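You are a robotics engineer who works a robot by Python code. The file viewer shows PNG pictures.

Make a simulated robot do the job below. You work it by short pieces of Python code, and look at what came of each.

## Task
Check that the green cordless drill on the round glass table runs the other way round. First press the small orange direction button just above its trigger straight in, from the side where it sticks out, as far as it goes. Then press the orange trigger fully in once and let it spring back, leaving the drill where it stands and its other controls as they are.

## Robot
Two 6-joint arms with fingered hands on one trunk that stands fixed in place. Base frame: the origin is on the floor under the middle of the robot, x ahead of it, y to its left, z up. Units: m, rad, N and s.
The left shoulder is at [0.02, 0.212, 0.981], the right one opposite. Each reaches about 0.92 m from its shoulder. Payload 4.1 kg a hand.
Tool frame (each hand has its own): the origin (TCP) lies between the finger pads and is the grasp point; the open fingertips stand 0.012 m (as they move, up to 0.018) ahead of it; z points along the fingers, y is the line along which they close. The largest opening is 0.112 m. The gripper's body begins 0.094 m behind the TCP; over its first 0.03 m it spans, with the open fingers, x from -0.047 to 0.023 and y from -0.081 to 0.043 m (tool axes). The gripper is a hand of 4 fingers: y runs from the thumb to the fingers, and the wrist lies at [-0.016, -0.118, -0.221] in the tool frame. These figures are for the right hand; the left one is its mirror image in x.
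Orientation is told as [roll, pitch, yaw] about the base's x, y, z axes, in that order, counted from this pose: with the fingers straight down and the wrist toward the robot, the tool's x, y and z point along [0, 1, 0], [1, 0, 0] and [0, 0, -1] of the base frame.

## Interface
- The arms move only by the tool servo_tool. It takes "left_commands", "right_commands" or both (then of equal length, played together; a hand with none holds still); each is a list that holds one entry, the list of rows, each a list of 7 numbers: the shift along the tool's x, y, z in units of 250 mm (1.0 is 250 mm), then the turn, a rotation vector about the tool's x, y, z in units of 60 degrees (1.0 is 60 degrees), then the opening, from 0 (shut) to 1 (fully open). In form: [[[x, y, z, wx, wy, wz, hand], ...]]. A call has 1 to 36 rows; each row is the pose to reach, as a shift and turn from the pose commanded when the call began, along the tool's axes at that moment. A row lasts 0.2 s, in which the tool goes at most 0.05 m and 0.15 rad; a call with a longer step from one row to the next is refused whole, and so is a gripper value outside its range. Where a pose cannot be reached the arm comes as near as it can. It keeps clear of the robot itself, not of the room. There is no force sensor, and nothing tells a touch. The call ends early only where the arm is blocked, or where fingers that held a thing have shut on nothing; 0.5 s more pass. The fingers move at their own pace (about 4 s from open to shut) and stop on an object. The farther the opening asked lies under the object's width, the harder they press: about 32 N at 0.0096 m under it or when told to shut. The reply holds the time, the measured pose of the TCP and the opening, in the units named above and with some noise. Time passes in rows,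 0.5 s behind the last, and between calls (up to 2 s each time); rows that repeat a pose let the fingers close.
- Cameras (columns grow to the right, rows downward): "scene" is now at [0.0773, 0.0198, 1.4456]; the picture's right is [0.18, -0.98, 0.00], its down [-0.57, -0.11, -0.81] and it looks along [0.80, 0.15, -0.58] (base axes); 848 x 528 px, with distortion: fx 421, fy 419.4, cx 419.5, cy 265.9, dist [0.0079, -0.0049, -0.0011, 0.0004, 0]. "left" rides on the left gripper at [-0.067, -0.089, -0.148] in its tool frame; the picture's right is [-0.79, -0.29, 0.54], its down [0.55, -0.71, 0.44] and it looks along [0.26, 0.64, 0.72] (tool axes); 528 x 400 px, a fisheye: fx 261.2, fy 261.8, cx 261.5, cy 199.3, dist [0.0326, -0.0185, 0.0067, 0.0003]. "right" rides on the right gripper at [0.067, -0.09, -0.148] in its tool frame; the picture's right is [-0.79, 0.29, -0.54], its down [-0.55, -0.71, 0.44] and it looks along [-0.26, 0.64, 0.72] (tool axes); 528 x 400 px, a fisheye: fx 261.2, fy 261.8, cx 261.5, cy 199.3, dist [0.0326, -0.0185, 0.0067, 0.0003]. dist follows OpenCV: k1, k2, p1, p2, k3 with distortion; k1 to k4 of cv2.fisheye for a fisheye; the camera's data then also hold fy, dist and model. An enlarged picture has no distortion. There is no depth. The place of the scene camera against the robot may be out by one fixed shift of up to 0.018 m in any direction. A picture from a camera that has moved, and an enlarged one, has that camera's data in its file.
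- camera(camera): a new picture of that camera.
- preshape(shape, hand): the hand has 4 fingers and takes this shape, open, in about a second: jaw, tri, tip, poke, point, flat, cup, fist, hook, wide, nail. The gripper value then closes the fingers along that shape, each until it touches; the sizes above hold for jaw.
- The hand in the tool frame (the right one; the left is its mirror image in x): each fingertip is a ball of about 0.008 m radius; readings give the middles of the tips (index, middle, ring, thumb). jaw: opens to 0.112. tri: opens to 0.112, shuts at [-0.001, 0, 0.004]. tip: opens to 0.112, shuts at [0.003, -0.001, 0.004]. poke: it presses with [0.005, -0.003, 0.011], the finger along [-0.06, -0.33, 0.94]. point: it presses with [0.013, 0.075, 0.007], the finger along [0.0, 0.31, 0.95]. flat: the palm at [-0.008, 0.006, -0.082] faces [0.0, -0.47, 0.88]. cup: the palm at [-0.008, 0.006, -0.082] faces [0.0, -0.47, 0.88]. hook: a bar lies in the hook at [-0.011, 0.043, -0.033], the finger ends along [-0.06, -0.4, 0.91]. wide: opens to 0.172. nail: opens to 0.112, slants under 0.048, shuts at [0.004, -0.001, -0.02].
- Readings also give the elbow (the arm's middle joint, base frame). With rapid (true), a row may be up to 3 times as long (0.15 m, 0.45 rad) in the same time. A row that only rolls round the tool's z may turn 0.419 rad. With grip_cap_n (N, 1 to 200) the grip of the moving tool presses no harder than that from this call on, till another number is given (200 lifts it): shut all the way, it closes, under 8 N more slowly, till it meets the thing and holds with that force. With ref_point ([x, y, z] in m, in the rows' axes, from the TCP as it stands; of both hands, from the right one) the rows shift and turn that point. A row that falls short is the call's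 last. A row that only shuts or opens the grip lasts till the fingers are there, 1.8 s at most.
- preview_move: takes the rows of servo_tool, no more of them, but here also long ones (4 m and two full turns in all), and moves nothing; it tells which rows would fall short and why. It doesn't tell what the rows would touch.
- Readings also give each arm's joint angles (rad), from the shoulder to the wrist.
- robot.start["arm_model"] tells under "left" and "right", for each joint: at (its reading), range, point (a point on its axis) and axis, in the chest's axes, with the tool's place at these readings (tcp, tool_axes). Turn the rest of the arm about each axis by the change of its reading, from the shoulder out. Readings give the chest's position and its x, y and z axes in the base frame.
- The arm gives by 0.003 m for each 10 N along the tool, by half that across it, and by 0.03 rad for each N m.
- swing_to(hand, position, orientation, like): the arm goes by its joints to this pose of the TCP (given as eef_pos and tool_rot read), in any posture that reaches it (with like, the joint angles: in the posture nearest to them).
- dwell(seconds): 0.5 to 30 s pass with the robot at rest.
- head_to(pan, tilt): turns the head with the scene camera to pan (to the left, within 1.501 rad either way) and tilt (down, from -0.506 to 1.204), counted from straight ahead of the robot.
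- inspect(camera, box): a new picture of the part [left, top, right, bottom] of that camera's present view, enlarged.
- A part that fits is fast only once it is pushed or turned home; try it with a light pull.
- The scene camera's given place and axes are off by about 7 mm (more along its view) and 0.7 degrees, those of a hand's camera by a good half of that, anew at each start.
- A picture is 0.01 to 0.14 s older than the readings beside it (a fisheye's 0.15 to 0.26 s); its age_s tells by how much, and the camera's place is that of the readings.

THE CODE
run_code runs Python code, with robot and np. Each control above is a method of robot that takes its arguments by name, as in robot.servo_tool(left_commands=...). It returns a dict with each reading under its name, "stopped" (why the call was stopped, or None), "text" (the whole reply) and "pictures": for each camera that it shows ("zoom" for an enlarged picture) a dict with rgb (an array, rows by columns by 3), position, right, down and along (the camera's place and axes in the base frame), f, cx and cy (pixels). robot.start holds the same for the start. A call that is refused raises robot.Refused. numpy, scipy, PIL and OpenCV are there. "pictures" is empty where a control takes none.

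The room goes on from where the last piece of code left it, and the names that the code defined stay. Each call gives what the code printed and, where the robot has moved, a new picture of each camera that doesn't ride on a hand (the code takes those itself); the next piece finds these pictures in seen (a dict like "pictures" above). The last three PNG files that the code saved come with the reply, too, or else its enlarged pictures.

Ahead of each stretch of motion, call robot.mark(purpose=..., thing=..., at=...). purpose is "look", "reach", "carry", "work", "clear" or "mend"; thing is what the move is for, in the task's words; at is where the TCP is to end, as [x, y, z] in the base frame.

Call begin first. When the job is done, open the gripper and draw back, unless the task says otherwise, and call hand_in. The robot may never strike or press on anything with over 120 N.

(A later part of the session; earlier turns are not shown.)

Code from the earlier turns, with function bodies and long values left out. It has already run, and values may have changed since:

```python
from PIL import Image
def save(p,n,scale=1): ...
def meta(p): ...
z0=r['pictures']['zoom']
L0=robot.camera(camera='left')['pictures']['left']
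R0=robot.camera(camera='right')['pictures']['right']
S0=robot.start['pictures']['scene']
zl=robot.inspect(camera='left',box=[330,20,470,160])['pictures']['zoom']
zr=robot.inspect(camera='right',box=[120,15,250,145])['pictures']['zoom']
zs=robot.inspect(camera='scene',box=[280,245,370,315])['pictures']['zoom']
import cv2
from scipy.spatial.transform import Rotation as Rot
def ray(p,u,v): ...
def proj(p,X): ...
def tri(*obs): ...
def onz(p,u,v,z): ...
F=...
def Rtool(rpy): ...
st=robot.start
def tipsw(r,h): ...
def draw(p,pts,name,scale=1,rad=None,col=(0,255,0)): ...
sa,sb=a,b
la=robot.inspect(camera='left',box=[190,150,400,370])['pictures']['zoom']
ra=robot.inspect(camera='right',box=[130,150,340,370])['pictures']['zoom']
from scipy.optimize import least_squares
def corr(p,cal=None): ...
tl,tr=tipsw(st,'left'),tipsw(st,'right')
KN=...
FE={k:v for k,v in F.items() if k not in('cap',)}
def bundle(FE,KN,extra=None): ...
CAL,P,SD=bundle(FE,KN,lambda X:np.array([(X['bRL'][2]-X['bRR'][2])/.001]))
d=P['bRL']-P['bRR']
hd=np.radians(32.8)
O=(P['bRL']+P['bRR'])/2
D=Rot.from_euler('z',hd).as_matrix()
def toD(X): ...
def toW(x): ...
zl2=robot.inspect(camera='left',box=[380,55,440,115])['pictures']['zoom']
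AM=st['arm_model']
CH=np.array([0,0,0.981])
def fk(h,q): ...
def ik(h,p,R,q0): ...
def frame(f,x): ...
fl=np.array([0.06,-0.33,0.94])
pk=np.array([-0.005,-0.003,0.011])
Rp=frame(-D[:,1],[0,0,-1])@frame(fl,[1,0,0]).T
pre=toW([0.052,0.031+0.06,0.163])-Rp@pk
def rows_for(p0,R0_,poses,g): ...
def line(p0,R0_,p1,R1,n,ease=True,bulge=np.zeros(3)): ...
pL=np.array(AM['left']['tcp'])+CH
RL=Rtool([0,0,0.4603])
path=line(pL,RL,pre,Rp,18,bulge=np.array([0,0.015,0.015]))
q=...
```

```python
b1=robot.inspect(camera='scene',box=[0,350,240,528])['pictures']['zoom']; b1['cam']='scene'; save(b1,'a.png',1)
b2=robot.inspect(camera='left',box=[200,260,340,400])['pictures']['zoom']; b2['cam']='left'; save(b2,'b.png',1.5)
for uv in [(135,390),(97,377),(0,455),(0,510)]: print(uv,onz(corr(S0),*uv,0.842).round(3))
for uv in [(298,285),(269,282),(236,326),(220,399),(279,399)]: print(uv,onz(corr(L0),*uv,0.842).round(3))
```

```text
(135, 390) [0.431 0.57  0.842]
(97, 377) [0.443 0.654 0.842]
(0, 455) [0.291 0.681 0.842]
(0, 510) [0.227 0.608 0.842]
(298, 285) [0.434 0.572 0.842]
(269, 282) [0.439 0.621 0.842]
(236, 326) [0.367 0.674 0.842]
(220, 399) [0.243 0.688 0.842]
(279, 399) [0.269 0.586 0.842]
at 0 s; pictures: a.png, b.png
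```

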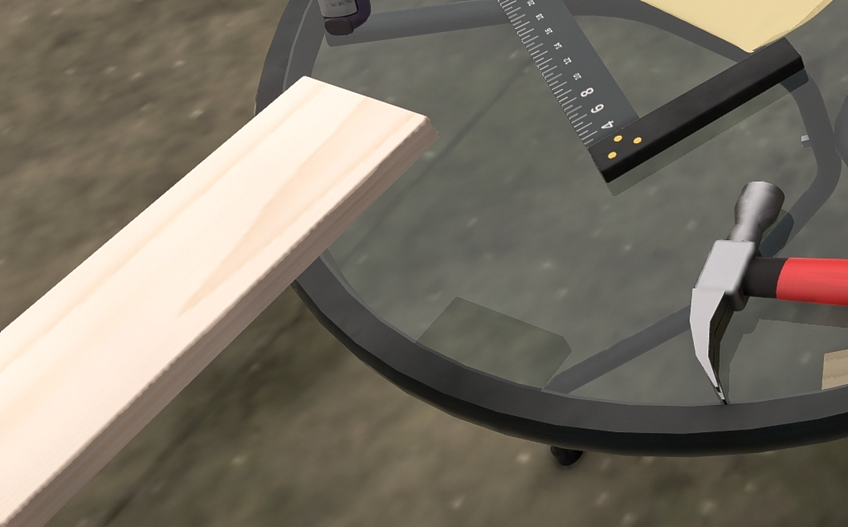

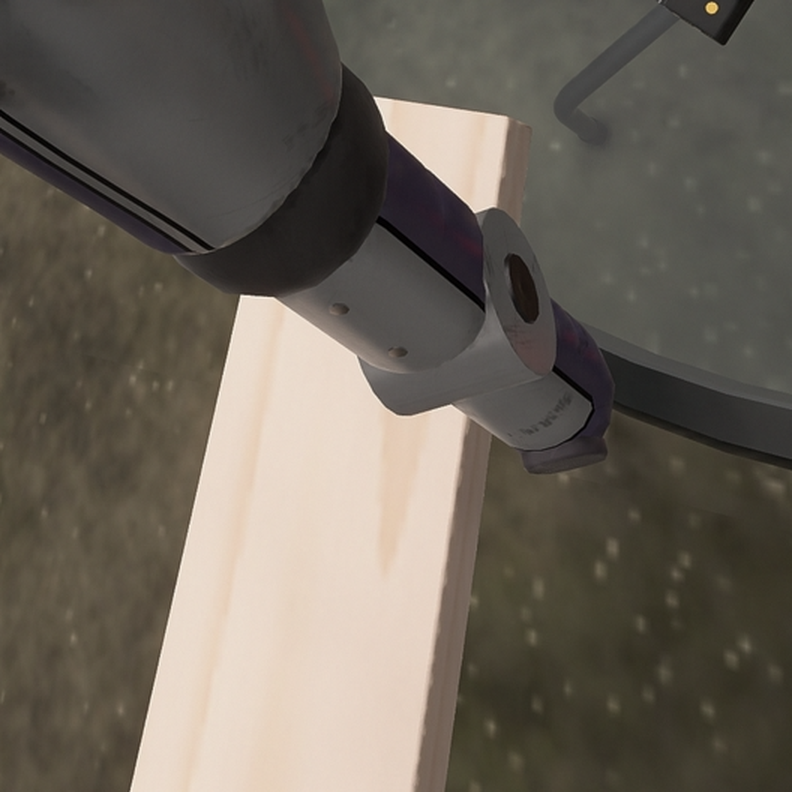

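```python
def Rpoke(roll_deg):
    R=frame(-D[:,1],[0,0,-1])@frame(fl,[1,0,0]).T
    return Rot.from_rotvec(D[:,1]*np.radians(roll_deg)).as_matrix()@R
Rp=Rpoke(18)
pre=toW([0.052,0.031+0.05,0.163])-Rp@pk
def boardclear(pts):
    def dist(X):
        c=np.array([min(X[0],0.44),np.clip(X[1],0.568+max(0,0.43-X[0])*0.1,0.7),np.clip(X[2],0.825,0.85)]);return np.linalg.norm(X-c)
    return min(dist(pts[3]+(pts[5]-pts[3])*s) for s in np.linspace(0,1,10)),min(dist(pts[5]+(pts[6]-pts[5])*s) for s in np.linspace(0,2,10))
def check(path,q,h='left',every=1):
    for i,(p,R) in enumerate(path):
        q,e=ik(h,p,R,q);_,_,pts=fk(h,q)
        if i%every==0 or i==len(path)-1: print(q.round(2),round(e,4),'wrist',pts[5].round(3),'tcpD',toD(p).round(3),'board',np.round(boardclear(pts),3))
path=line(pL,RL,pre,Rp,15,bulge=np.array([0.01,-0.005,0.015]))
check(path,np.array(st['left_joint angles']))
robot.mark(purpose='reach',thing='orange direction button of the drill',at=pre.tolist())
r=robot.preshape(shape='poke',hand='left'); print(r['text'])
```

```text
[ 0.33 -0.    0.    1.96 -0.72  0.49  0.56] 0.0 wrist [0.311 0.468 1.248] tcpD [-0.141  0.303  0.316] board [0.414 0.295]
[ 0.33  0.02  0.    1.94 -0.66  0.47  0.56] 0.0 wrist [0.317 0.473 1.243] tcpD [-0.133  0.294  0.313] board [0.407 0.289]
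[ 0.34  0.06  0.    1.9  -0.57  0.43  0.54] 0.0 wrist [0.326 0.479 1.233] tcpD [-0.122  0.28   0.307] board [0.396 0.28 ]
[ 0.35  0.1   0.    1.86 -0.43  0.39  0.51] 0.0 wrist [0.336 0.487 1.218] tcpD [-0.107  0.263  0.298] board [0.379 0.267]
[ 0.37  0.16  0.    1.8  -0.23  0.34  0.43] 0.0 wrist [0.348 0.496 1.197] tcpD [-0.089  0.243  0.288] board [0.356 0.251]
[0.39 0.23 0.   1.73 0.06 0.3  0.28] 0.0 wrist [0.36  0.502 1.17 ] tcpD [-0.071  0.222  0.275] board [0.328 0.231]
[0.43 0.31 0.   1.64 0.43 0.29 0.04] 0.0 wrist [0.372 0.507 1.137] tcpD [-0.051  0.2    0.261] board [0.294 0.21 ]
[ 0.48  0.4   0.    1.56  0.84  0.32 -0.24] 0.0 wrist [0.385 0.509 1.099] tcpD [-0.032  0.179  0.245] board [0.258 0.19 ]
[ 0.54  0.49  0.    1.51  1.23  0.36 -0.51] 0.0 wrist [0.398 0.507 1.06 ] tcpD [-0.013  0.159  0.228] board [0.219 0.174]
[ 0.58  0.58  0.    1.48  1.56  0.43 -0.73] 0.0 wrist [0.412 0.502 1.02 ] tcpD [0.004 0.14  0.211] board [0.183 0.158]
[ 0.61  0.67  0.    1.47  1.82  0.51 -0.88] 0.0 wrist [0.425 0.494 0.982] tcpD [0.019 0.124 0.195] board [0.152 0.141]
[ 0.62  0.75  0.    1.45  1.99  0.59 -0.97] 0.0 wrist [0.436 0.486 0.949] tcpD [0.031 0.111 0.18 ] board [0.129 0.125]
[ 0.63  0.82  0.    1.43  2.1   0.65 -1.  ] 0.0 wrist [0.446 0.479 0.924] tcpD [0.041 0.101 0.168] board [0.116 0.116]
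[ 0.63  0.86  0.    1.42  2.16  0.69 -1.02] 0.0 wrist [0.453 0.473 0.907] tcpD [0.047 0.094 0.161] board [0.111 0.111]
[ 0.63  0.88  0.    1.41  2.18  0.71 -1.02] 0.0 wrist [0.455 0.471 0.901] tcpD [0.049 0.092 0.158] board [0.111 0.111]
t: 1.6
left_eef_pos: [0.4221, 0.5037, 1.0283]
left_tool_rot: [0.001, 0.0, 0.461]
left_finger_gap: 0.0
left_shape: poke
left_fingertips: [[-0.0059, -0.0042, 0.0019], [0.0112, -0.0125, -0.0311], [0.0267, -0.0182, -0.0357], [-0.0171, 0.0016, -0.0391]]
left_joint angles: [0.326, -0.014, 0.0, 1.969, -0.74, 0.503, 0.559]
left_elbow: [0.0497, 0.3475, 1.3288]
right_eef_pos: [0.529, 0.0002, 1.0254]
right_tool_rot: [0.001, 0.0, 0.46]
right_finger_gap: 0.1115
right_shape: jaw
right_fingertips: [[0.0117, 0.0631, 0.0049], [-0.0115, 0.0647, 0.004], [-0.0337, 0.0638, -0.0002], [0.0, -0.064, 0.0014]]
right_joint angles: [-0.607, 0.468, 0.0, 1.784, -0.703, 0.529, 0.593]
right_elbow: [0.1837, -0.2117, 1.3186]
chest position: [0.0004, -0.0007, 0.9809]
chest axes: [[1.0, 0.0, 0.0], [0.0, 1.0, 0.0], [0.0, 0.0, 1.0]]
head pan, tilt: [0.183, 0.62]
at 2 s; pictures: scene
```

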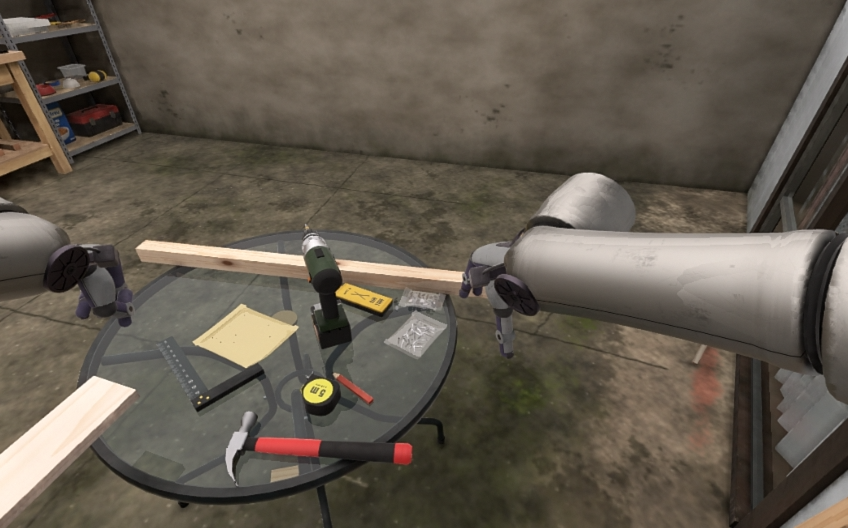

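```python
CMD={'left':(pL.copy(),RL.copy())}
def go(path,g,h='left',**kw):
    p0,R0_=CMD[h]
    r=robot.servo_tool(**{h+'_commands':rows_for(p0,R0_,path,g)},**kw)
    CMD[h]=(path[-1][0].copy(),path[-1][1].copy())
    Rm=Rtool(r[h+'_tool_rot'])
    print('stopped',r['stopped'],'t',r['t'],'pos',r[h+'_eef_pos'],'err',(np.array(r[h+'_eef_pos'])-CMD[h][0]).round(4),'rot err',Rot.from_matrix(CMD[h][1].T@Rm).as_rotvec().round(4),'gap',r[h+'_finger_gap'])
    print('tips D',toD(tipsw(r,h)).round(4).tolist())
    return r
def cam(c):
    p=robot.camera(camera=c)['pictures'][c];p['cam']=c;return p
def zoom(c,box):
    p=robot.inspect(camera=c,box=[int(round(b)) for b in box])['pictures']['zoom'];p['cam']=c;return p
r=go(path,1); r1=r
L1=cam('left'); save(L1,'l.png',2)
uv=proj(corr(L1),toW([0.05,0.03,0.15]))[0];print(uv)
l1=zoom('left',[uv[0]-75,uv[1]-75,uv[0]+75,uv[1]+75]); save(l1,'a.png',2)
s1=zoom('scene',[240,250,360,340]); save(s1,'b.png',1.5)
```

```text
Traceback (most recent call last):
  File "code10", line 14, in <module>
    r=go(path,1); r1=r
  File "code10", line 4, in go
    r=robot.servo_tool(**{h+'_commands':rows_for(p0,R0_,path,g)},**kw)
Refused: row 6 steps farther than a row can; nothing moved
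at 2 s; pictures: scene
```

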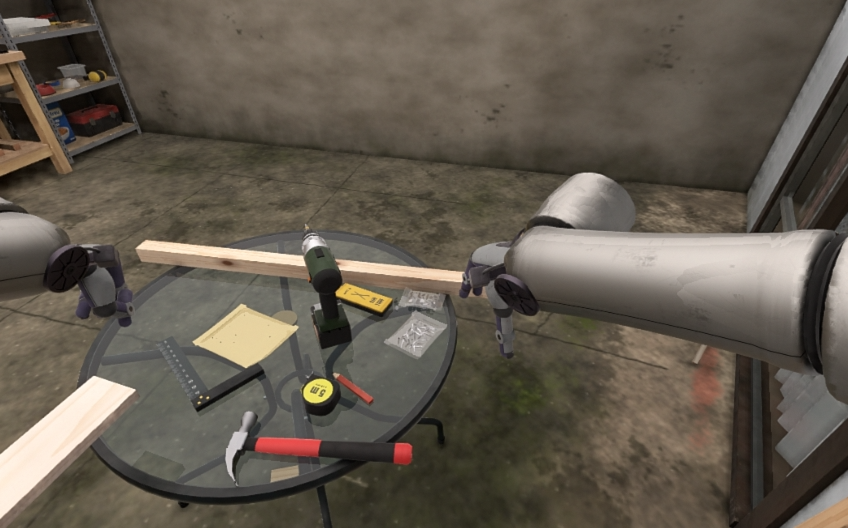

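```python
path=line(pL,RL,pre,Rp,18,bulge=np.array([0.01,-0.005,0.015]))
robot.mark(purpose='reach',thing='orange direction button of the drill',at=pre.tolist())
r=go(path,1); r1=r
L1=cam('left'); save(L1,'l.png',2)
uv=proj(corr(L1),toW([0.05,0.03,0.15]))[0];print(uv)
l1=zoom('left',[uv[0]-75,uv[1]-75,uv[0]+75,uv[1]+75]); save(l1,'a.png',2)
s1=zoom('scene',[240,250,360,340]); save(s1,'b.png',1.5)
```

```text
stopped None t 5.7 pos [0.7024, 0.4303, 0.8682] err [ 0.0015  0.0012 -0.0009] rot err [0.0006 0.0051 0.0028] gap 0.0
tips D [[0.0544, 0.0891, 0.1623], [0.0241, 0.1196, 0.1529], [0.0098, 0.1263, 0.1406], [0.0353, 0.1341, 0.1671]]
[301.80694687 298.12143074]
at 6 s; pictures: scene, l.png, a.png, b.png
```

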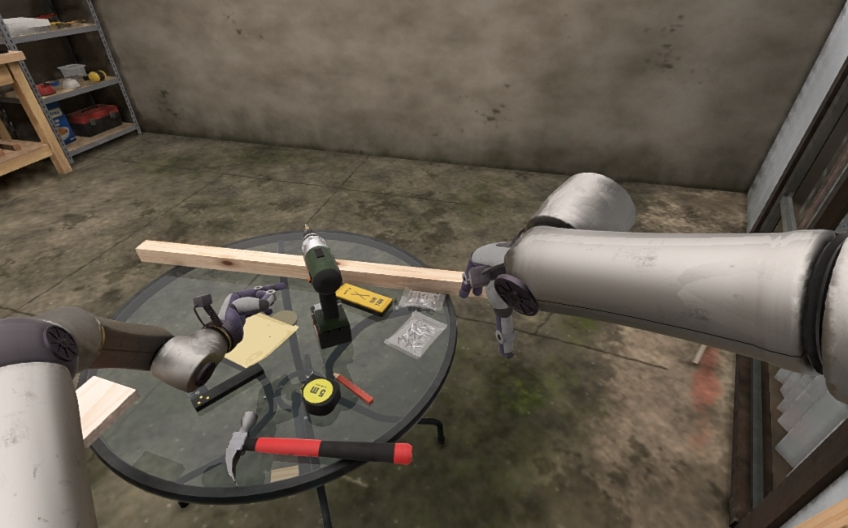

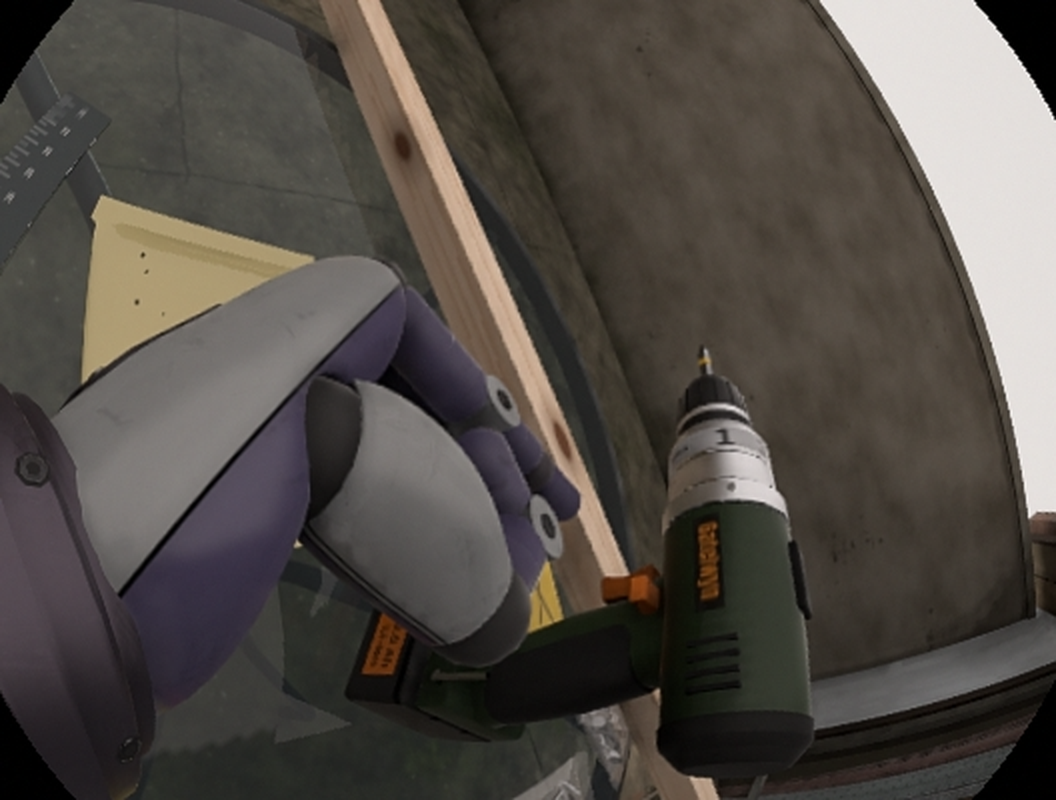

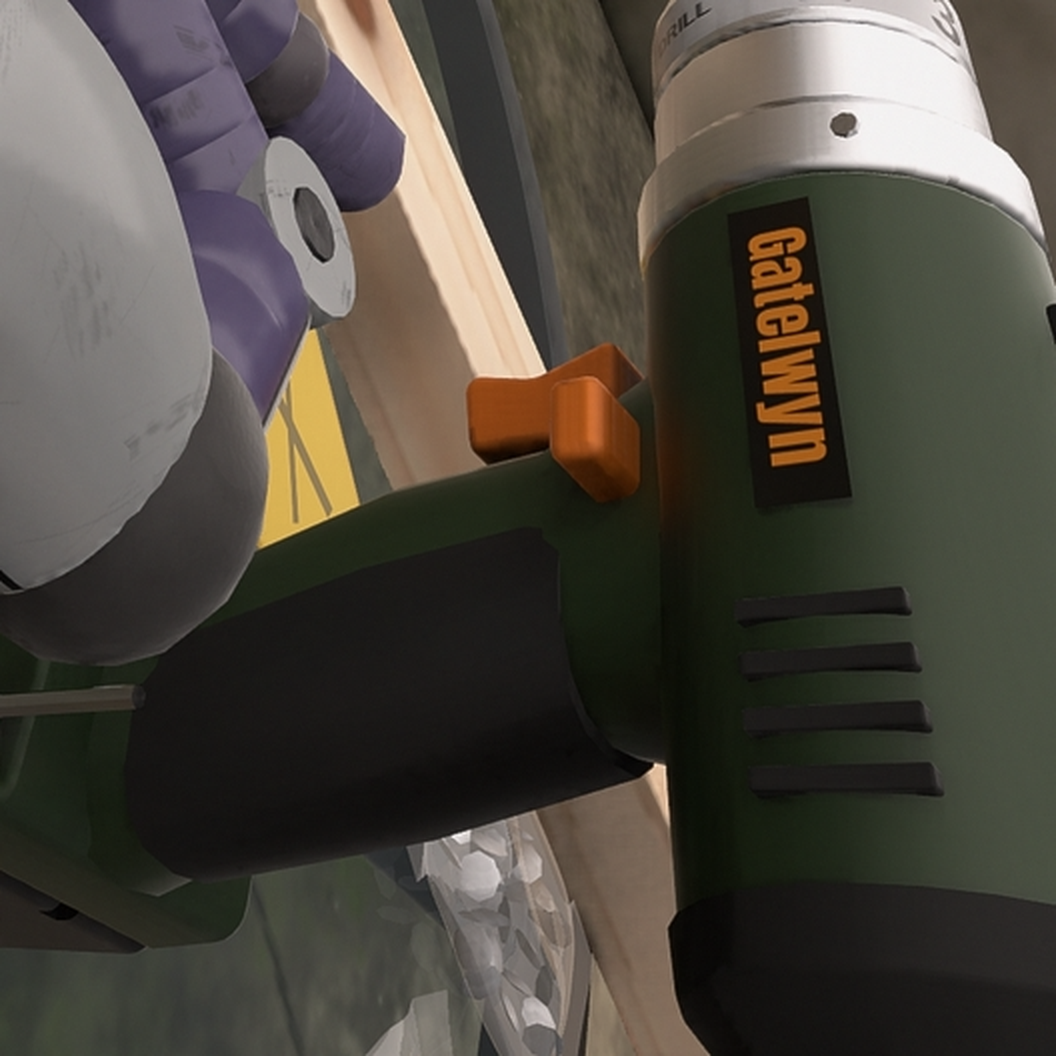

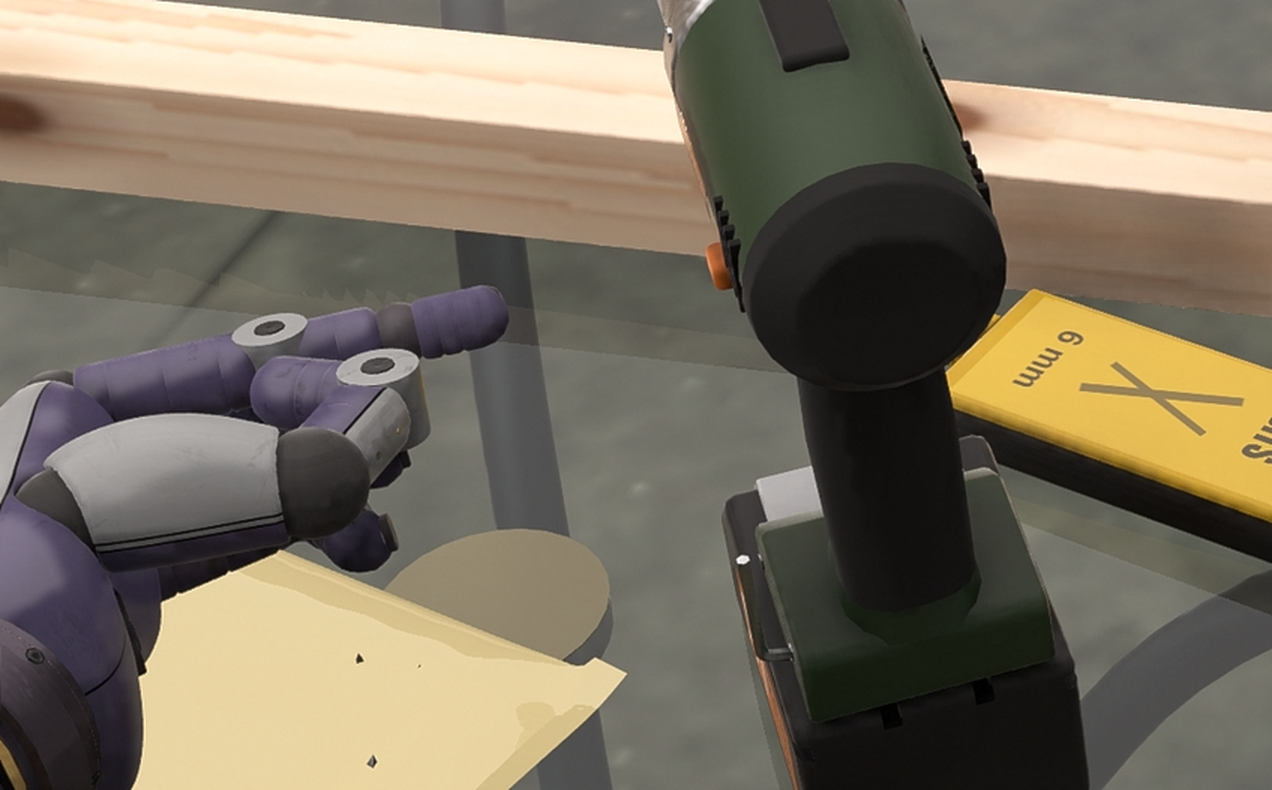

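```python
FE['btn']=[(zl2,140,291.5),(l1,285.5,209),(s1,711/1.5,267/1.5)]
FE['screwL']=[(zl2,18.5,120),(zr,310,145),(zs,265,65),(l1,422.5,62)]
FE['clip']=F['clip']+[(l1,69,348.5)]
FE['labTF']=[(zl2,49.5,157),(l1,404,98.5)]
FE['labBF']=[(zl2,55.5,193.5),(l1,364,106.5)]
FE['labTR']=[(zl2,178.5,194),(l1,425.5,248)]
FE['labBR']=[(zl2,179,232),(l1,377.5,253)]
FE['tip']=F['tip']+[(L1,351.3,173.3)]
FE['bRL']=F['bRL']+[(L1,173,346)]
FE['thumbdisc']=[(l1,157.5,111.5),(s1,378/1.5,366/1.5)]
FE['idxdisc']=[(L1,252,199.5),(s1,270/1.5,329/1.5)]
t1=tipsw(r1,'left')
KN2=KN+[(s1,477/1.5,316/1.5,t1[0],.001),(l1,352/2,160/2,t1[0],.001)]
CAL,P,SD=bundle(FE,KN2,lambda X:np.array([(X['bRL'][2]-X['bRR'][2])/.001,(X['labTF'][2]-X['labTR'][2])/.0005]))
for k in CAL: print(k,CAL[k].round(4))
d=P['tip']-P['gear'];print(np.degrees(np.arctan2(d[1],d[0])));d=P['bRL']-P['bRR'];print(np.degrees(np.arctan2(d[1],d[0]))-90)
for k in P: print(k,P[k].round(4),toD(P[k]).round(4),SD[k].round(4))
print('tip seen',toD(tri((corr(s1),477/1.5,316/1.5),(corr(l1),176,80))[0]),toD(t1[0]))
def rect(p,y,name,xr=(-0.04,0.12),zr_=(0.06,0.24),s=6000):
    xs=np.arange(xr[0],xr[1],1/s);zs_=np.arange(zr_[1],zr_[0],-1/s)
    XX,ZZ=np.meshgrid(xs,zs_);W=toW(np.stack([XX.ravel(),np.full(XX.size,y),ZZ.ravel()],1))
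    uv=proj(corr(p),W).astype(np.float32).reshape(*XX.shape,2)
    im=cv2.remap(p['rgb'],uv[...,0],uv[...,1],cv2.INTER_CUBIC); im=(255*(im/255.)**0.6).astype(np.uint8)
    for x in np.arange(np.ceil(xr[0]*100)/100,xr[1],0.01):
        u=int((x-xr[0])*s);cv2.line(im,(u,0),(u,im.shape[0]),(0,255,255),1);cv2.putText(im,'%d'%round(x*1000),(u+2,14),0,.45,(255,255,0))
    for z in np.arange(np.ceil(zr_[0]*100)/100,zr_[1],0.01):
        v=int((zr_[1]-z)*s);cv2.line(im,(0,v),(im.shape[1],v),(0,255,255),1);cv2.putText(im,'%d'%round(z*1000),(2,v-2),0,.45,(255,255,0))
    Image.fromarray(im).save(name)
rect(l1,0.0,'a.png')
```

```text
cost 14.256314637658669 173
left [-0.0041  0.0001  0.0015  0.0044 -0.0107  0.0004]
right [ 0.0012  0.0001 -0.0022  0.0057  0.0032 -0.0001]
scene [ 0.0012  0.0078  0.0002 -0.01    0.0036 -0.009 ]
32.965777076038
32.711622132693535
tip [0.9082 0.4555 0.9079] [0.2381 0.002  0.1966] [0.0023 0.0008 0.001 ]
gear [0.752  0.3543 0.9408] [0.0519 0.0014 0.2295] [0.0018 0.0008 0.0012]
bRL [0.6912 0.3566 0.7114] [0.0021 0.0363 0.0001] [0.0016 0.0008 0.0017]
bRR [0.73   0.2961 0.7113] [ 0.0019 -0.0355  0.0001] [0.0018 0.0009 0.0018]
clip [0.6966 0.366  0.8149] [0.0117 0.0412 0.1037] [0.0014 0.0007 0.0013]
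btn [0.7323 0.3792 0.878 ] [0.0488 0.0331 0.1667] [0.0016 0.0007 0.0012]
screwL [0.7691 0.3991 0.9205] [0.0905 0.0299 0.2092] [0.0015 0.0007 0.0009]
labTF [0.756  0.3941 0.9143] [0.0768 0.0327 0.2031] [0.0022 0.0009 0.0011]
labBF [0.756  0.3943 0.9027] [0.0769 0.0329 0.1914] [0.0026 0.0009 0.0014]
labTR [0.7191 0.3698 0.9143] [0.0326 0.0323 0.203 ] [0.0019 0.001  0.0011]
labBR [0.7194 0.3702 0.9026] [0.0331 0.0325 0.1913] [0.0022 0.001  0.0014]
thumbdisc [0.6691 0.4332 0.8893] [0.025  0.1127 0.178 ] [0.0016 0.0008 0.0013]
idxdisc [0.6852 0.4706 0.8816] [0.0587 0.1354 0.1704] [0.0021 0.001  0.0016]
tip seen [0.05424044 0.08898232 0.1636841 ] [0.05440581 0.08914803 0.16234557]
at 6 s; pictures: a.png
```

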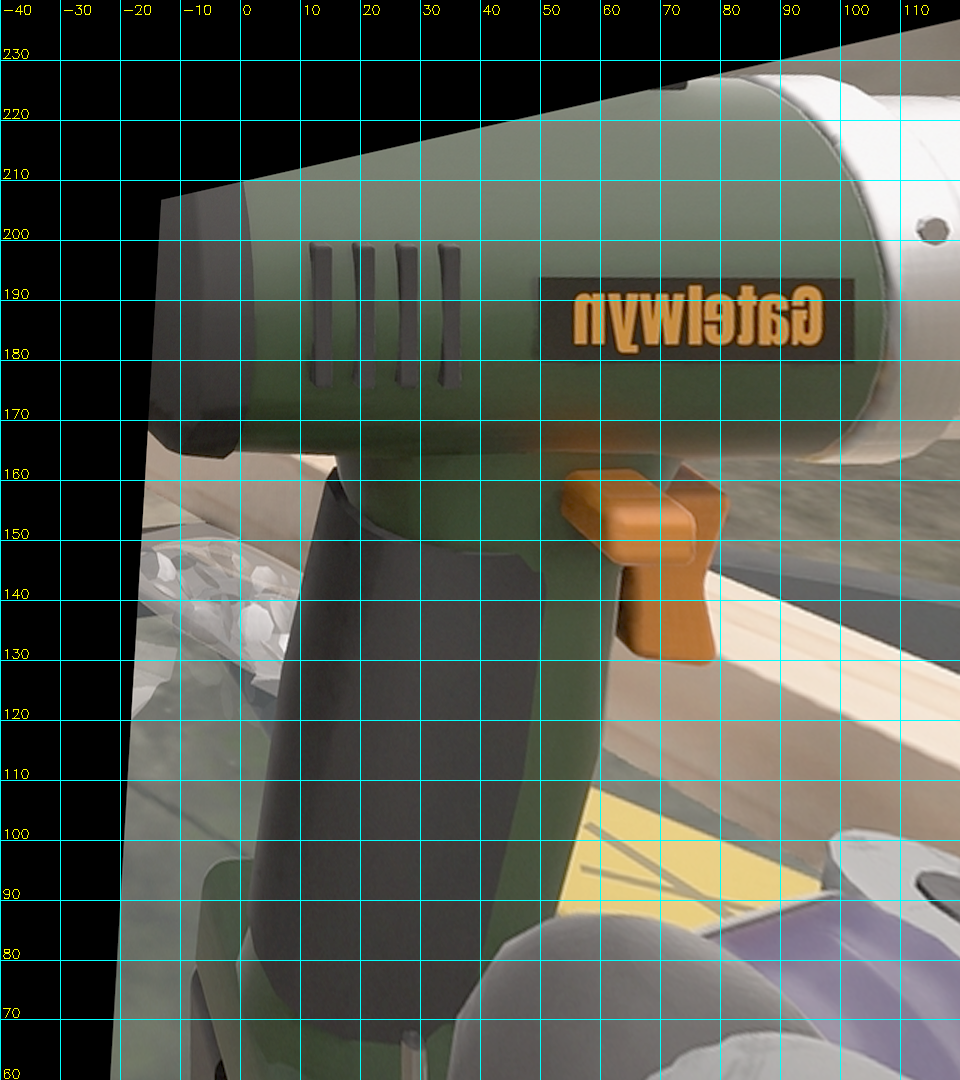

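```python
SB=[285,220,365,350]; RB=[120,15,250,145]
refS=zoom('scene',SB); refR=zoom('right',RB); refS2=zoom('scene',[280,245,370,315])
def shift(ref,cur,X,w=22):
    u,v=proj(corr(ref),X)[0].round().astype(int)
    g=lambda p:cv2.GaussianBlur(cv2.cvtColor(p['rgb'],cv2.COLOR_RGB2GRAY).astype(np.float32),(0,0),0.8)
    A,B=g(ref),g(cur);T=A[max(v-w,0):v+w,max(u-w,0):u+w];m=45
    y0,x0=max(v-w-m,0),max(u-w-m,0)
    C=cv2.matchTemplate(B[y0:v+w+m,x0:u+w+m],T,cv2.TM_CCOEFF_NORMED)
    j,i=np.unravel_index(C.argmax(),C.shape)
    def sub(a,b,c): return 0.5*(a-c)/(a-2*b+c)
    di=sub(*C[j,i-1:i+2]) if 0<i<C.shape[1]-1 else 0; dj=sub(*C[j-1:j+2,i]) if 0<j<C.shape[0]-1 else 0
    k=np.dot(X-ref['position'],ref['along'])/ref['f']*1000
    return [round(float(x),2) for x in((x0+i+di-max(u-w,0))*k,(y0+j+dj-max(v-w,0))*k,C.max())]
def track():
    a=zoom('scene',SB);b=zoom('right',RB)
    for k in('gear','tip','bRR'): print(k,'scene mm',shift(refS,a,P[k]),'right mm',shift(refR,b,P[k]))
    return a,b
tc=np.array(r1['left_fingertips'][0]); print(tc)
tc=np.array([-0.0059,-0.0042,0.0019])*.5+tc*.5
def tipat(x): return toW(x)-Rp@tc
p0,_=CMD['left']; p1=tipat([0.0485,0.044,0.1655])
robot.mark(purpose='reach',thing='orange direction button of the drill',at=p1.tolist())
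r=go(line(p0,Rp,p1,Rp,6),1)
def views():
    L=cam('left');uv=proj(corr(L),toW([0.05,0.025,0.16]))[0]
    l=zoom('left',[uv[0]-45,min(uv[1]+45,400)-90,uv[0]+45,min(uv[1]+45,400)]); save(l,'a.png',1.6)
    s=zoom('scene',[280,245,370,315]); save(s,'b.png',1.3); return l,s
l2,s2=views(); r2=r; track();
```

```text
[-0.0059  0.      0.0036]
stopped None t 7.1 pos [0.7246, 0.391, 0.871] err [0.0008 0.0008 0.0004] rot err [ 0.0028  0.0017 -0.0031] gap 0.0
tips D [[0.0518, 0.0441, 0.1651], [0.0215, 0.0745, 0.1557], [0.0071, 0.0812, 0.1433], [0.0327, 0.0891, 0.1698]]
gear scene mm [-0.01, -0.01, 1.0] right mm [0.28, -0.15, 1.0]
tip scene mm [-0.03, 0.0, 1.0] right mm [0.18, -0.29, 0.98]
bRR scene mm [-0.01, -0.0, 1.0] right mm [0.07, -0.07, 1.0]
at 7 s; pictures: scene, a.png, b.png
```

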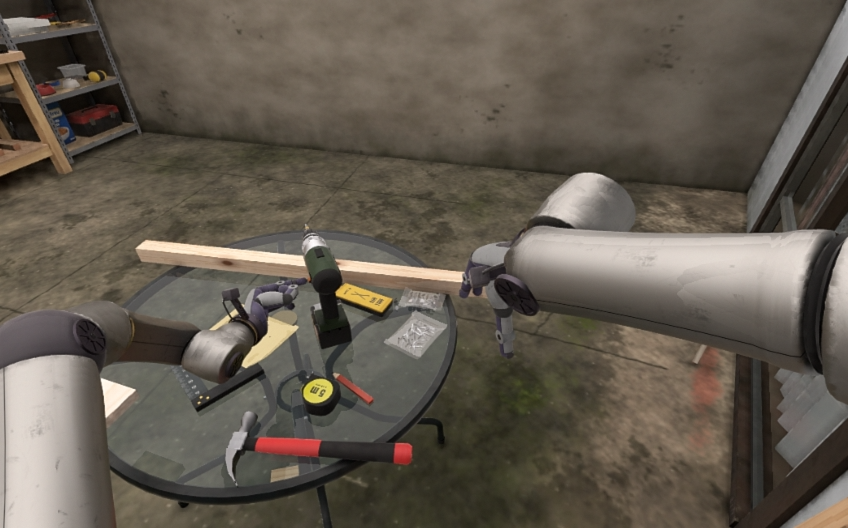

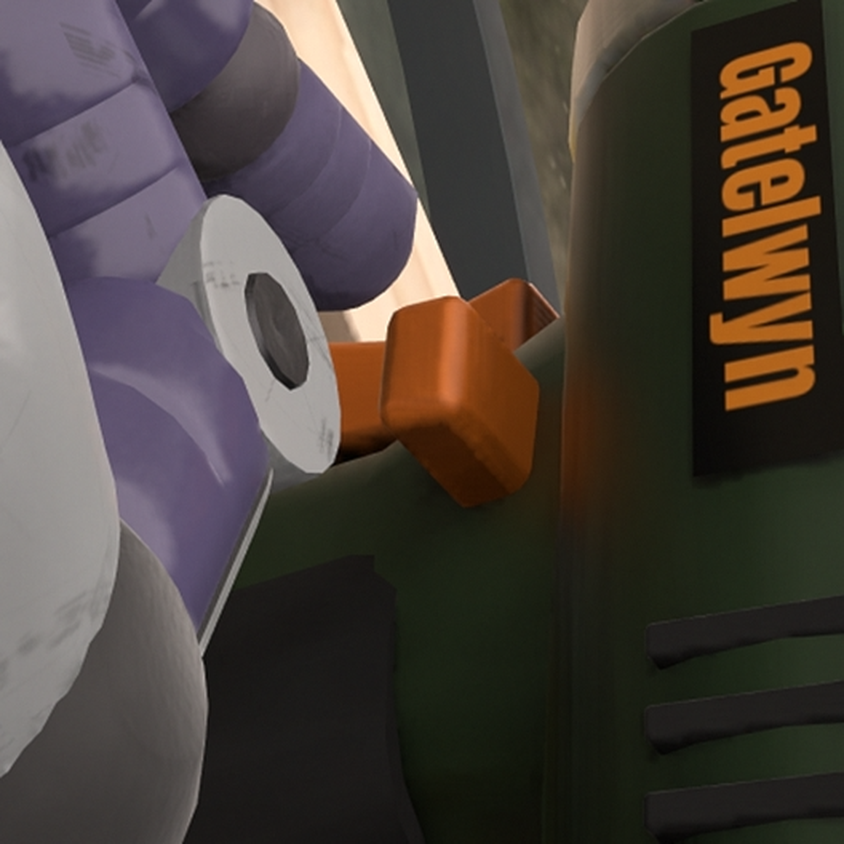

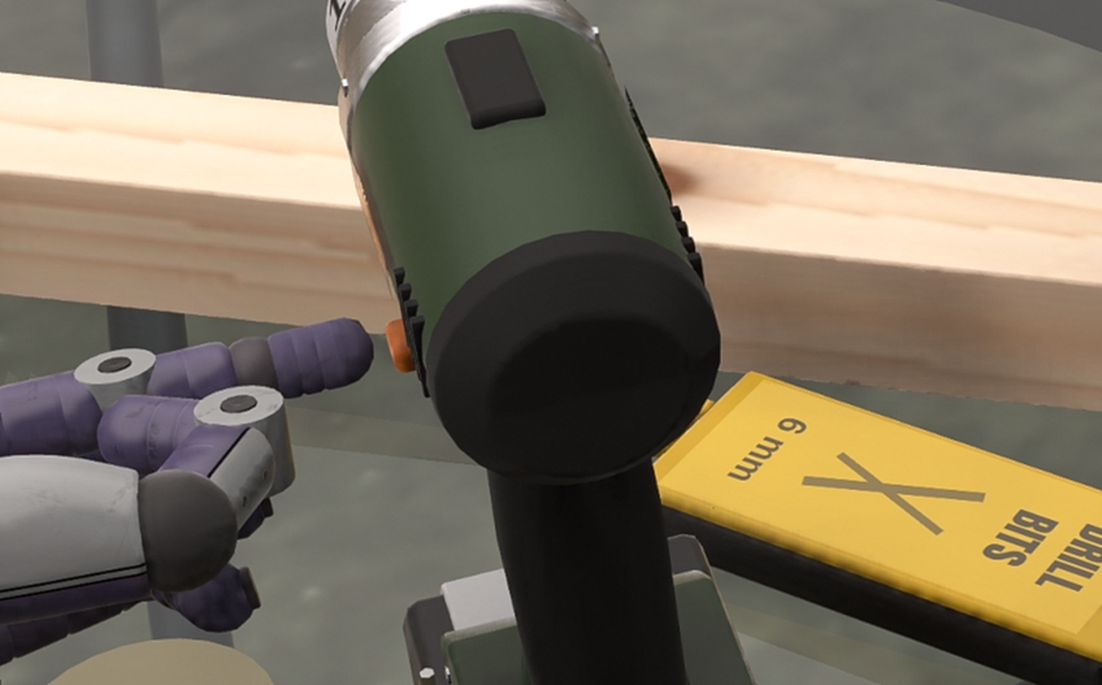

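```python
print('btn',toD(tri((corr(l2),417/1.6,360/1.6),(corr(s2),391/1.3,346/1.3))[0]))
X,e=tri((corr(l2),340/1.6,230/1.6),(corr(s2),340/1.3,351/1.3));print('tip',toD(X),e)
tc=np.array(r2['left_fingertips'][0]);print(tc)
pts=np.array([tipsw(r2,'left')[0],toW([0.0488,0.041,0.1667])])
draw(corr(l2),pts,'a.png',1.6,0.008);draw(corr(s2),pts,'b.png',1.3,0.008)
```

```text
btn [0.04700068 0.03323428 0.16742183]
tip [0.05305917 0.04373456 0.16513798] [0.0002734239220452112, 0.0002734239220453535]
[-0.0059  0.      0.0036]
at 7 s; pictures: a.png, b.png
```

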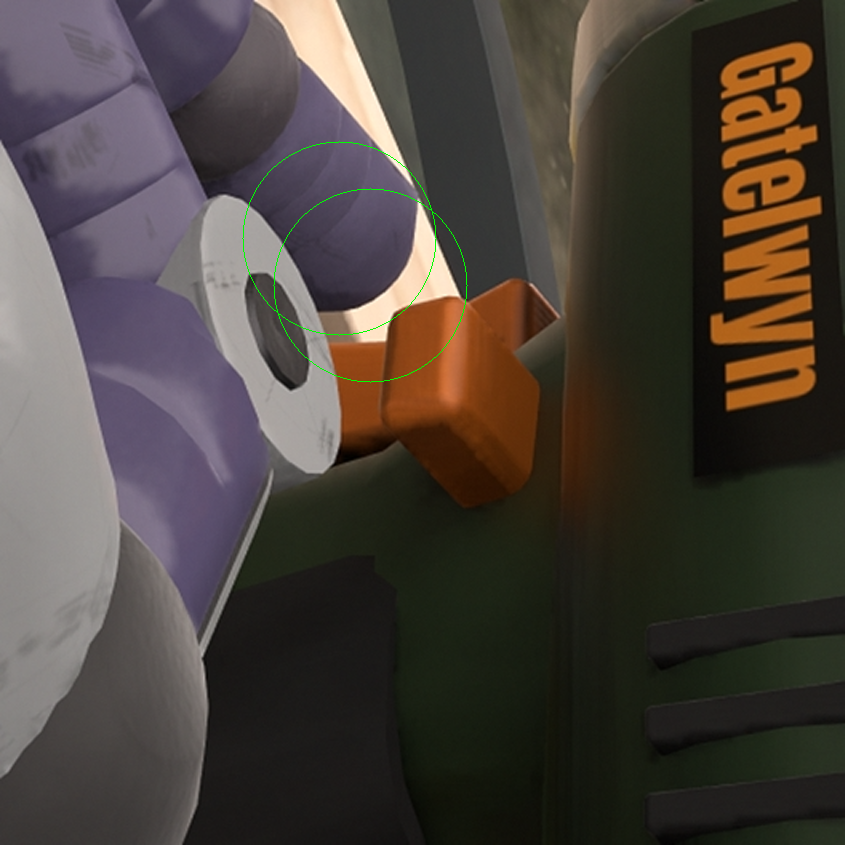

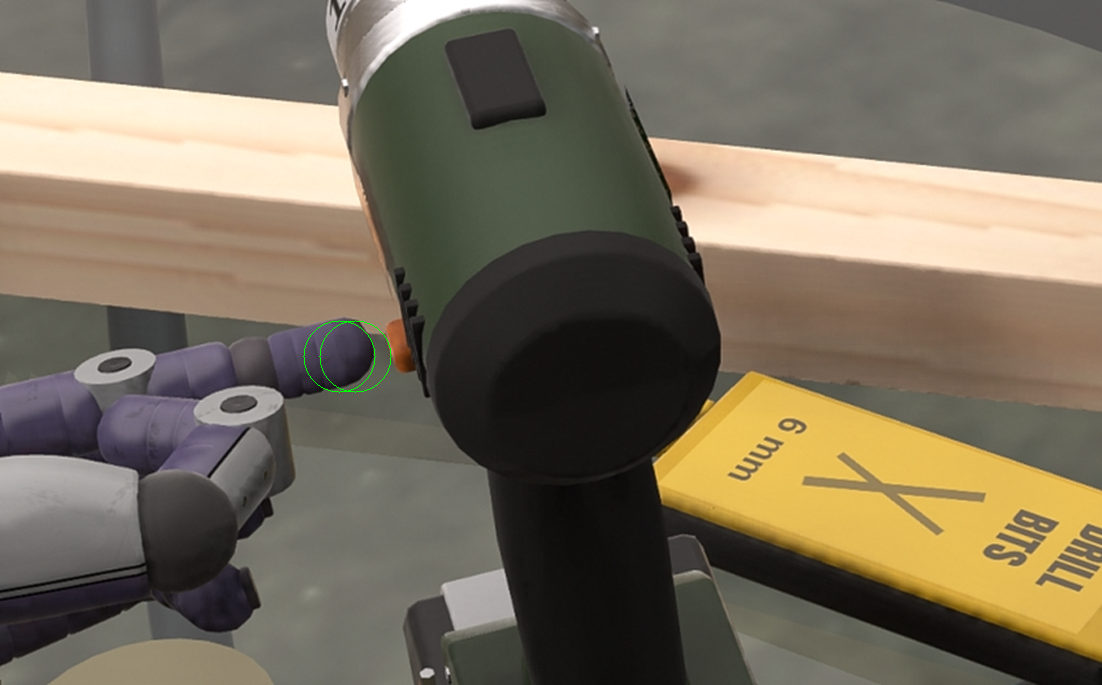

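```python
p0,_=CMD['left']
pa=p0+D@[-0.0048,-0.0015,0.0012]; pb=pa+D@[0,-0.006,0]
robot.mark(purpose='work',thing='orange direction button of the drill',at=(pa+D@[0,-0.014,0]).tolist())
r=go(line(p0,Rp,pa,Rp,2,False)+line(pa,Rp,pb,Rp,4,False),1); print(r['left_fingertips'][0])
l3,s3=views(); r3=r; track();
```

```text
stopped None t 8.8 pos [0.7238, 0.3806, 0.8711] err [ 0.     -0.0007 -0.0007] rot err [ 0.0028  0.0017 -0.0041] gap 0.0
tips D [[0.0455, 0.0358, 0.1652], [0.0152, 0.0662, 0.1558], [0.0008, 0.0729, 0.1435], [0.0264, 0.0808, 0.1699]]
[-0.0059, 0.0, 0.0036]
gear scene mm [-0.07, -0.01, 1.0] right mm [0.11, -0.04, 1.0]
tip scene mm [-0.04, 0.0, 0.99] right mm [0.05, -0.1, 1.0]
bRR scene mm [-0.07, -0.05, 1.0] right mm [0.12, 0.01, 1.0]
at 9 s; pictures: scene, a.png, b.png
```

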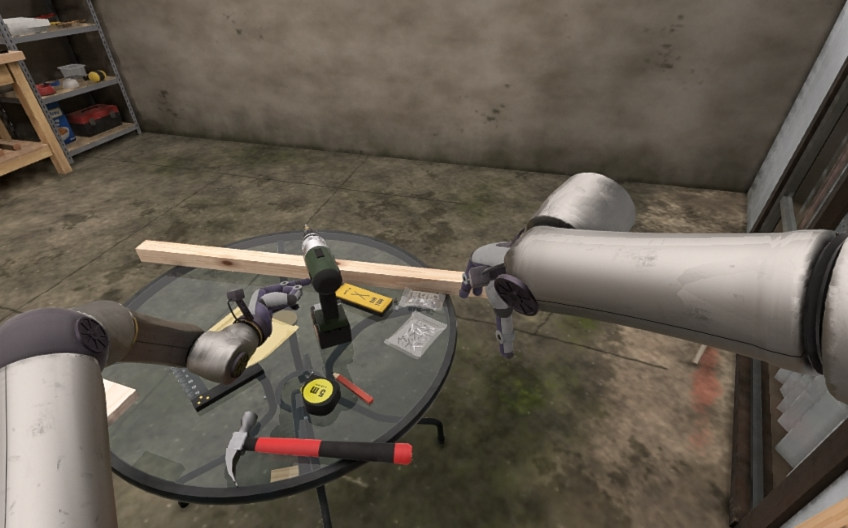

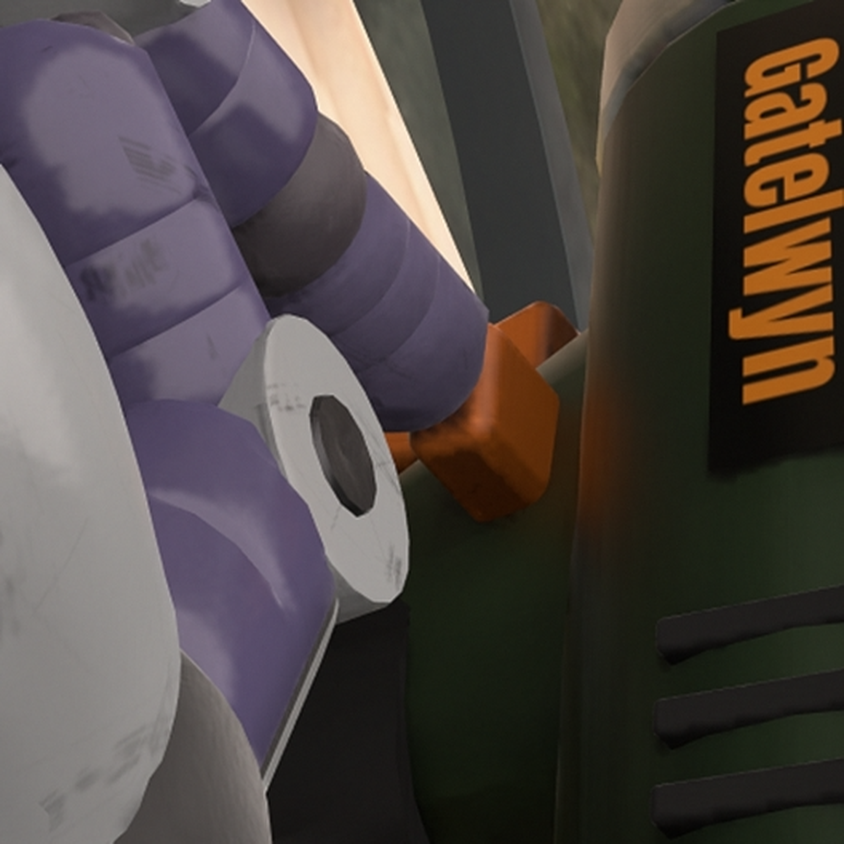

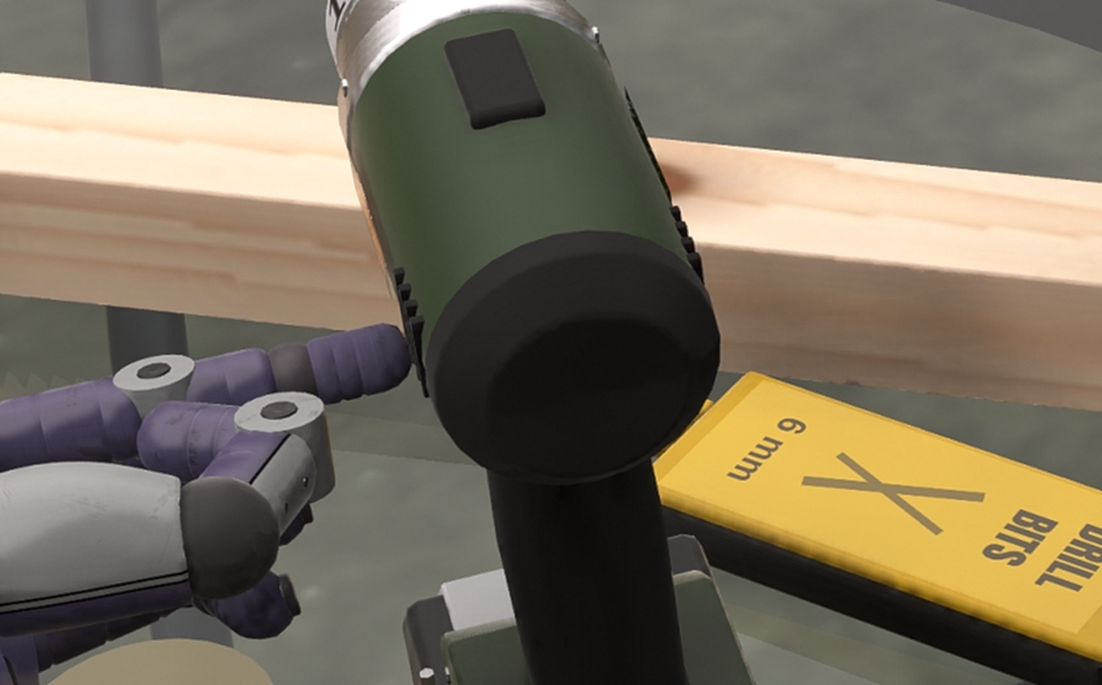

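```python
p0,_=CMD['left']
r=go(line(p0,Rp,p0+D@[0,-0.004,0],Rp,3,False),1); print(r['left_fingertips'][0])
l4,s4=views(); r4=r; track();
```

```text
stopped None t 9.9 pos [0.7263, 0.3781, 0.8711] err [ 0.0003  0.0002 -0.0007] rot err [ 0.0018 -0.0016 -0.0032] gap 0.0
tips D [[0.0462, 0.0326, 0.1657], [0.0159, 0.0627, 0.1557], [0.0015, 0.0693, 0.1433], [0.0271, 0.0773, 0.1697]]
[-0.0063, -0.0001, 0.0034]
gear scene mm [-0.01, -0.01, 1.0] right mm [0.08, 0.09, 1.0]
tip scene mm [-0.05, 0.0, 0.99] right mm [0.72, 0.65, 0.98]
bRR scene mm [-0.04, -0.03, 1.0] right mm [0.36, 0.21, 1.0]
at 10 s; pictures: scene, a.png, b.png
```

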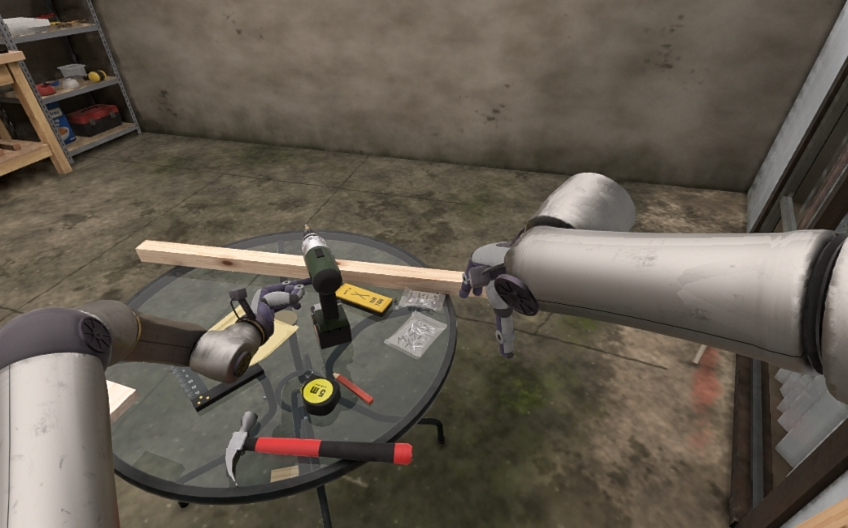

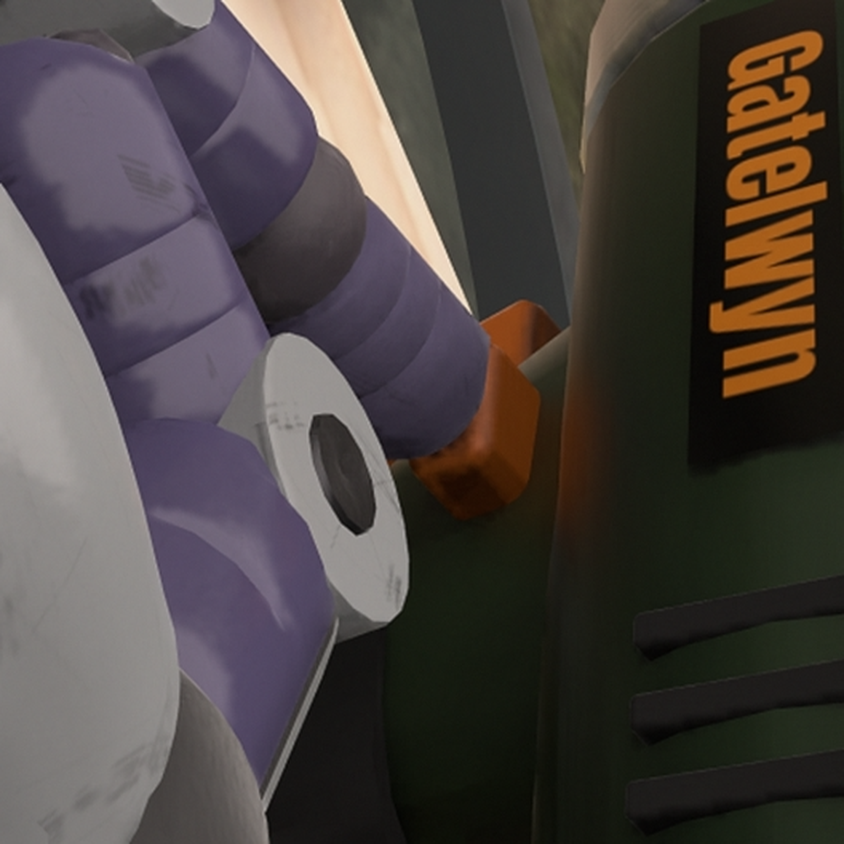

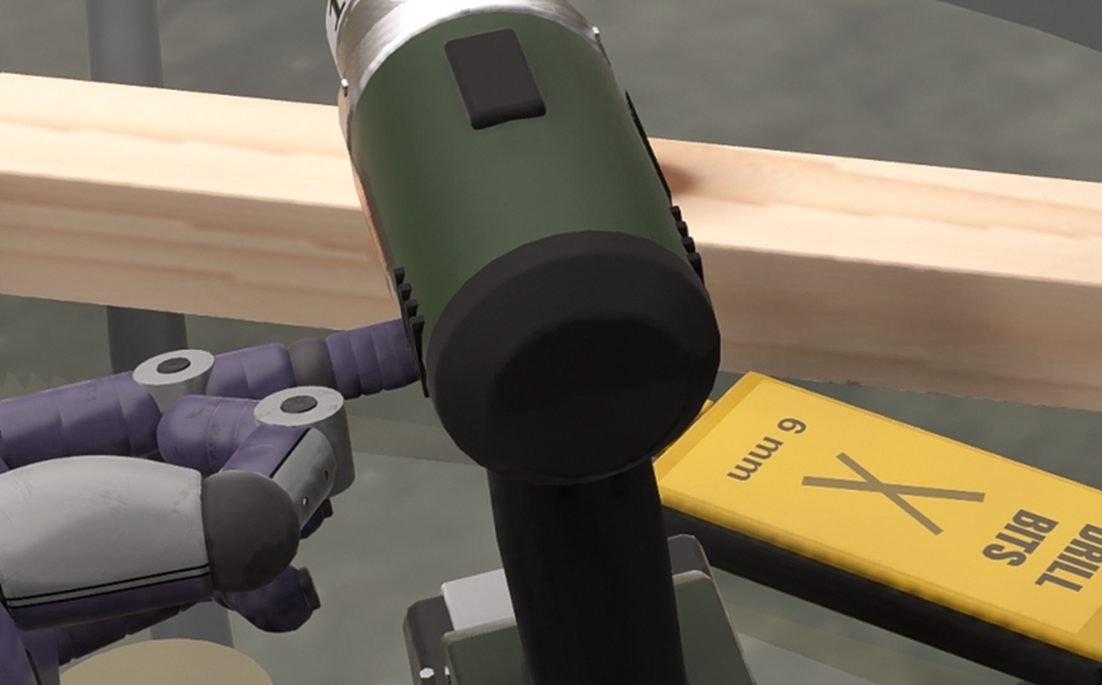

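```python
p0,_=CMD['left']
r=go(line(p0,Rp,p0+D@[0,-0.003,0],Rp,3,False),1); print(r['left_fingertips'][0])
l5,s5=views(); r5=r; track();
```

```text
stopped None t 10.6 pos [0.7284, 0.3763, 0.873] err [0.0008 0.0009 0.0012] rot err [-0.     -0.0032 -0.0043] gap 0.0
tips D [[0.0472, 0.0301, 0.1678], [0.0166, 0.06, 0.1576], [0.0022, 0.0665, 0.1452], [0.0278, 0.0746, 0.1716]]
[-0.0066, 0.0001, 0.0033]
gear scene mm [0.18, -0.03, 1.0] right mm [0.01, 0.01, 1.0]
tip scene mm [0.18, 0.0, 0.99] right mm [0.0, -0.03, 1.0]
bRR scene mm [0.08, 0.04, 1.0] right mm [0.12, 0.05, 1.0]
at 11 s; pictures: scene, a.png, b.png
```

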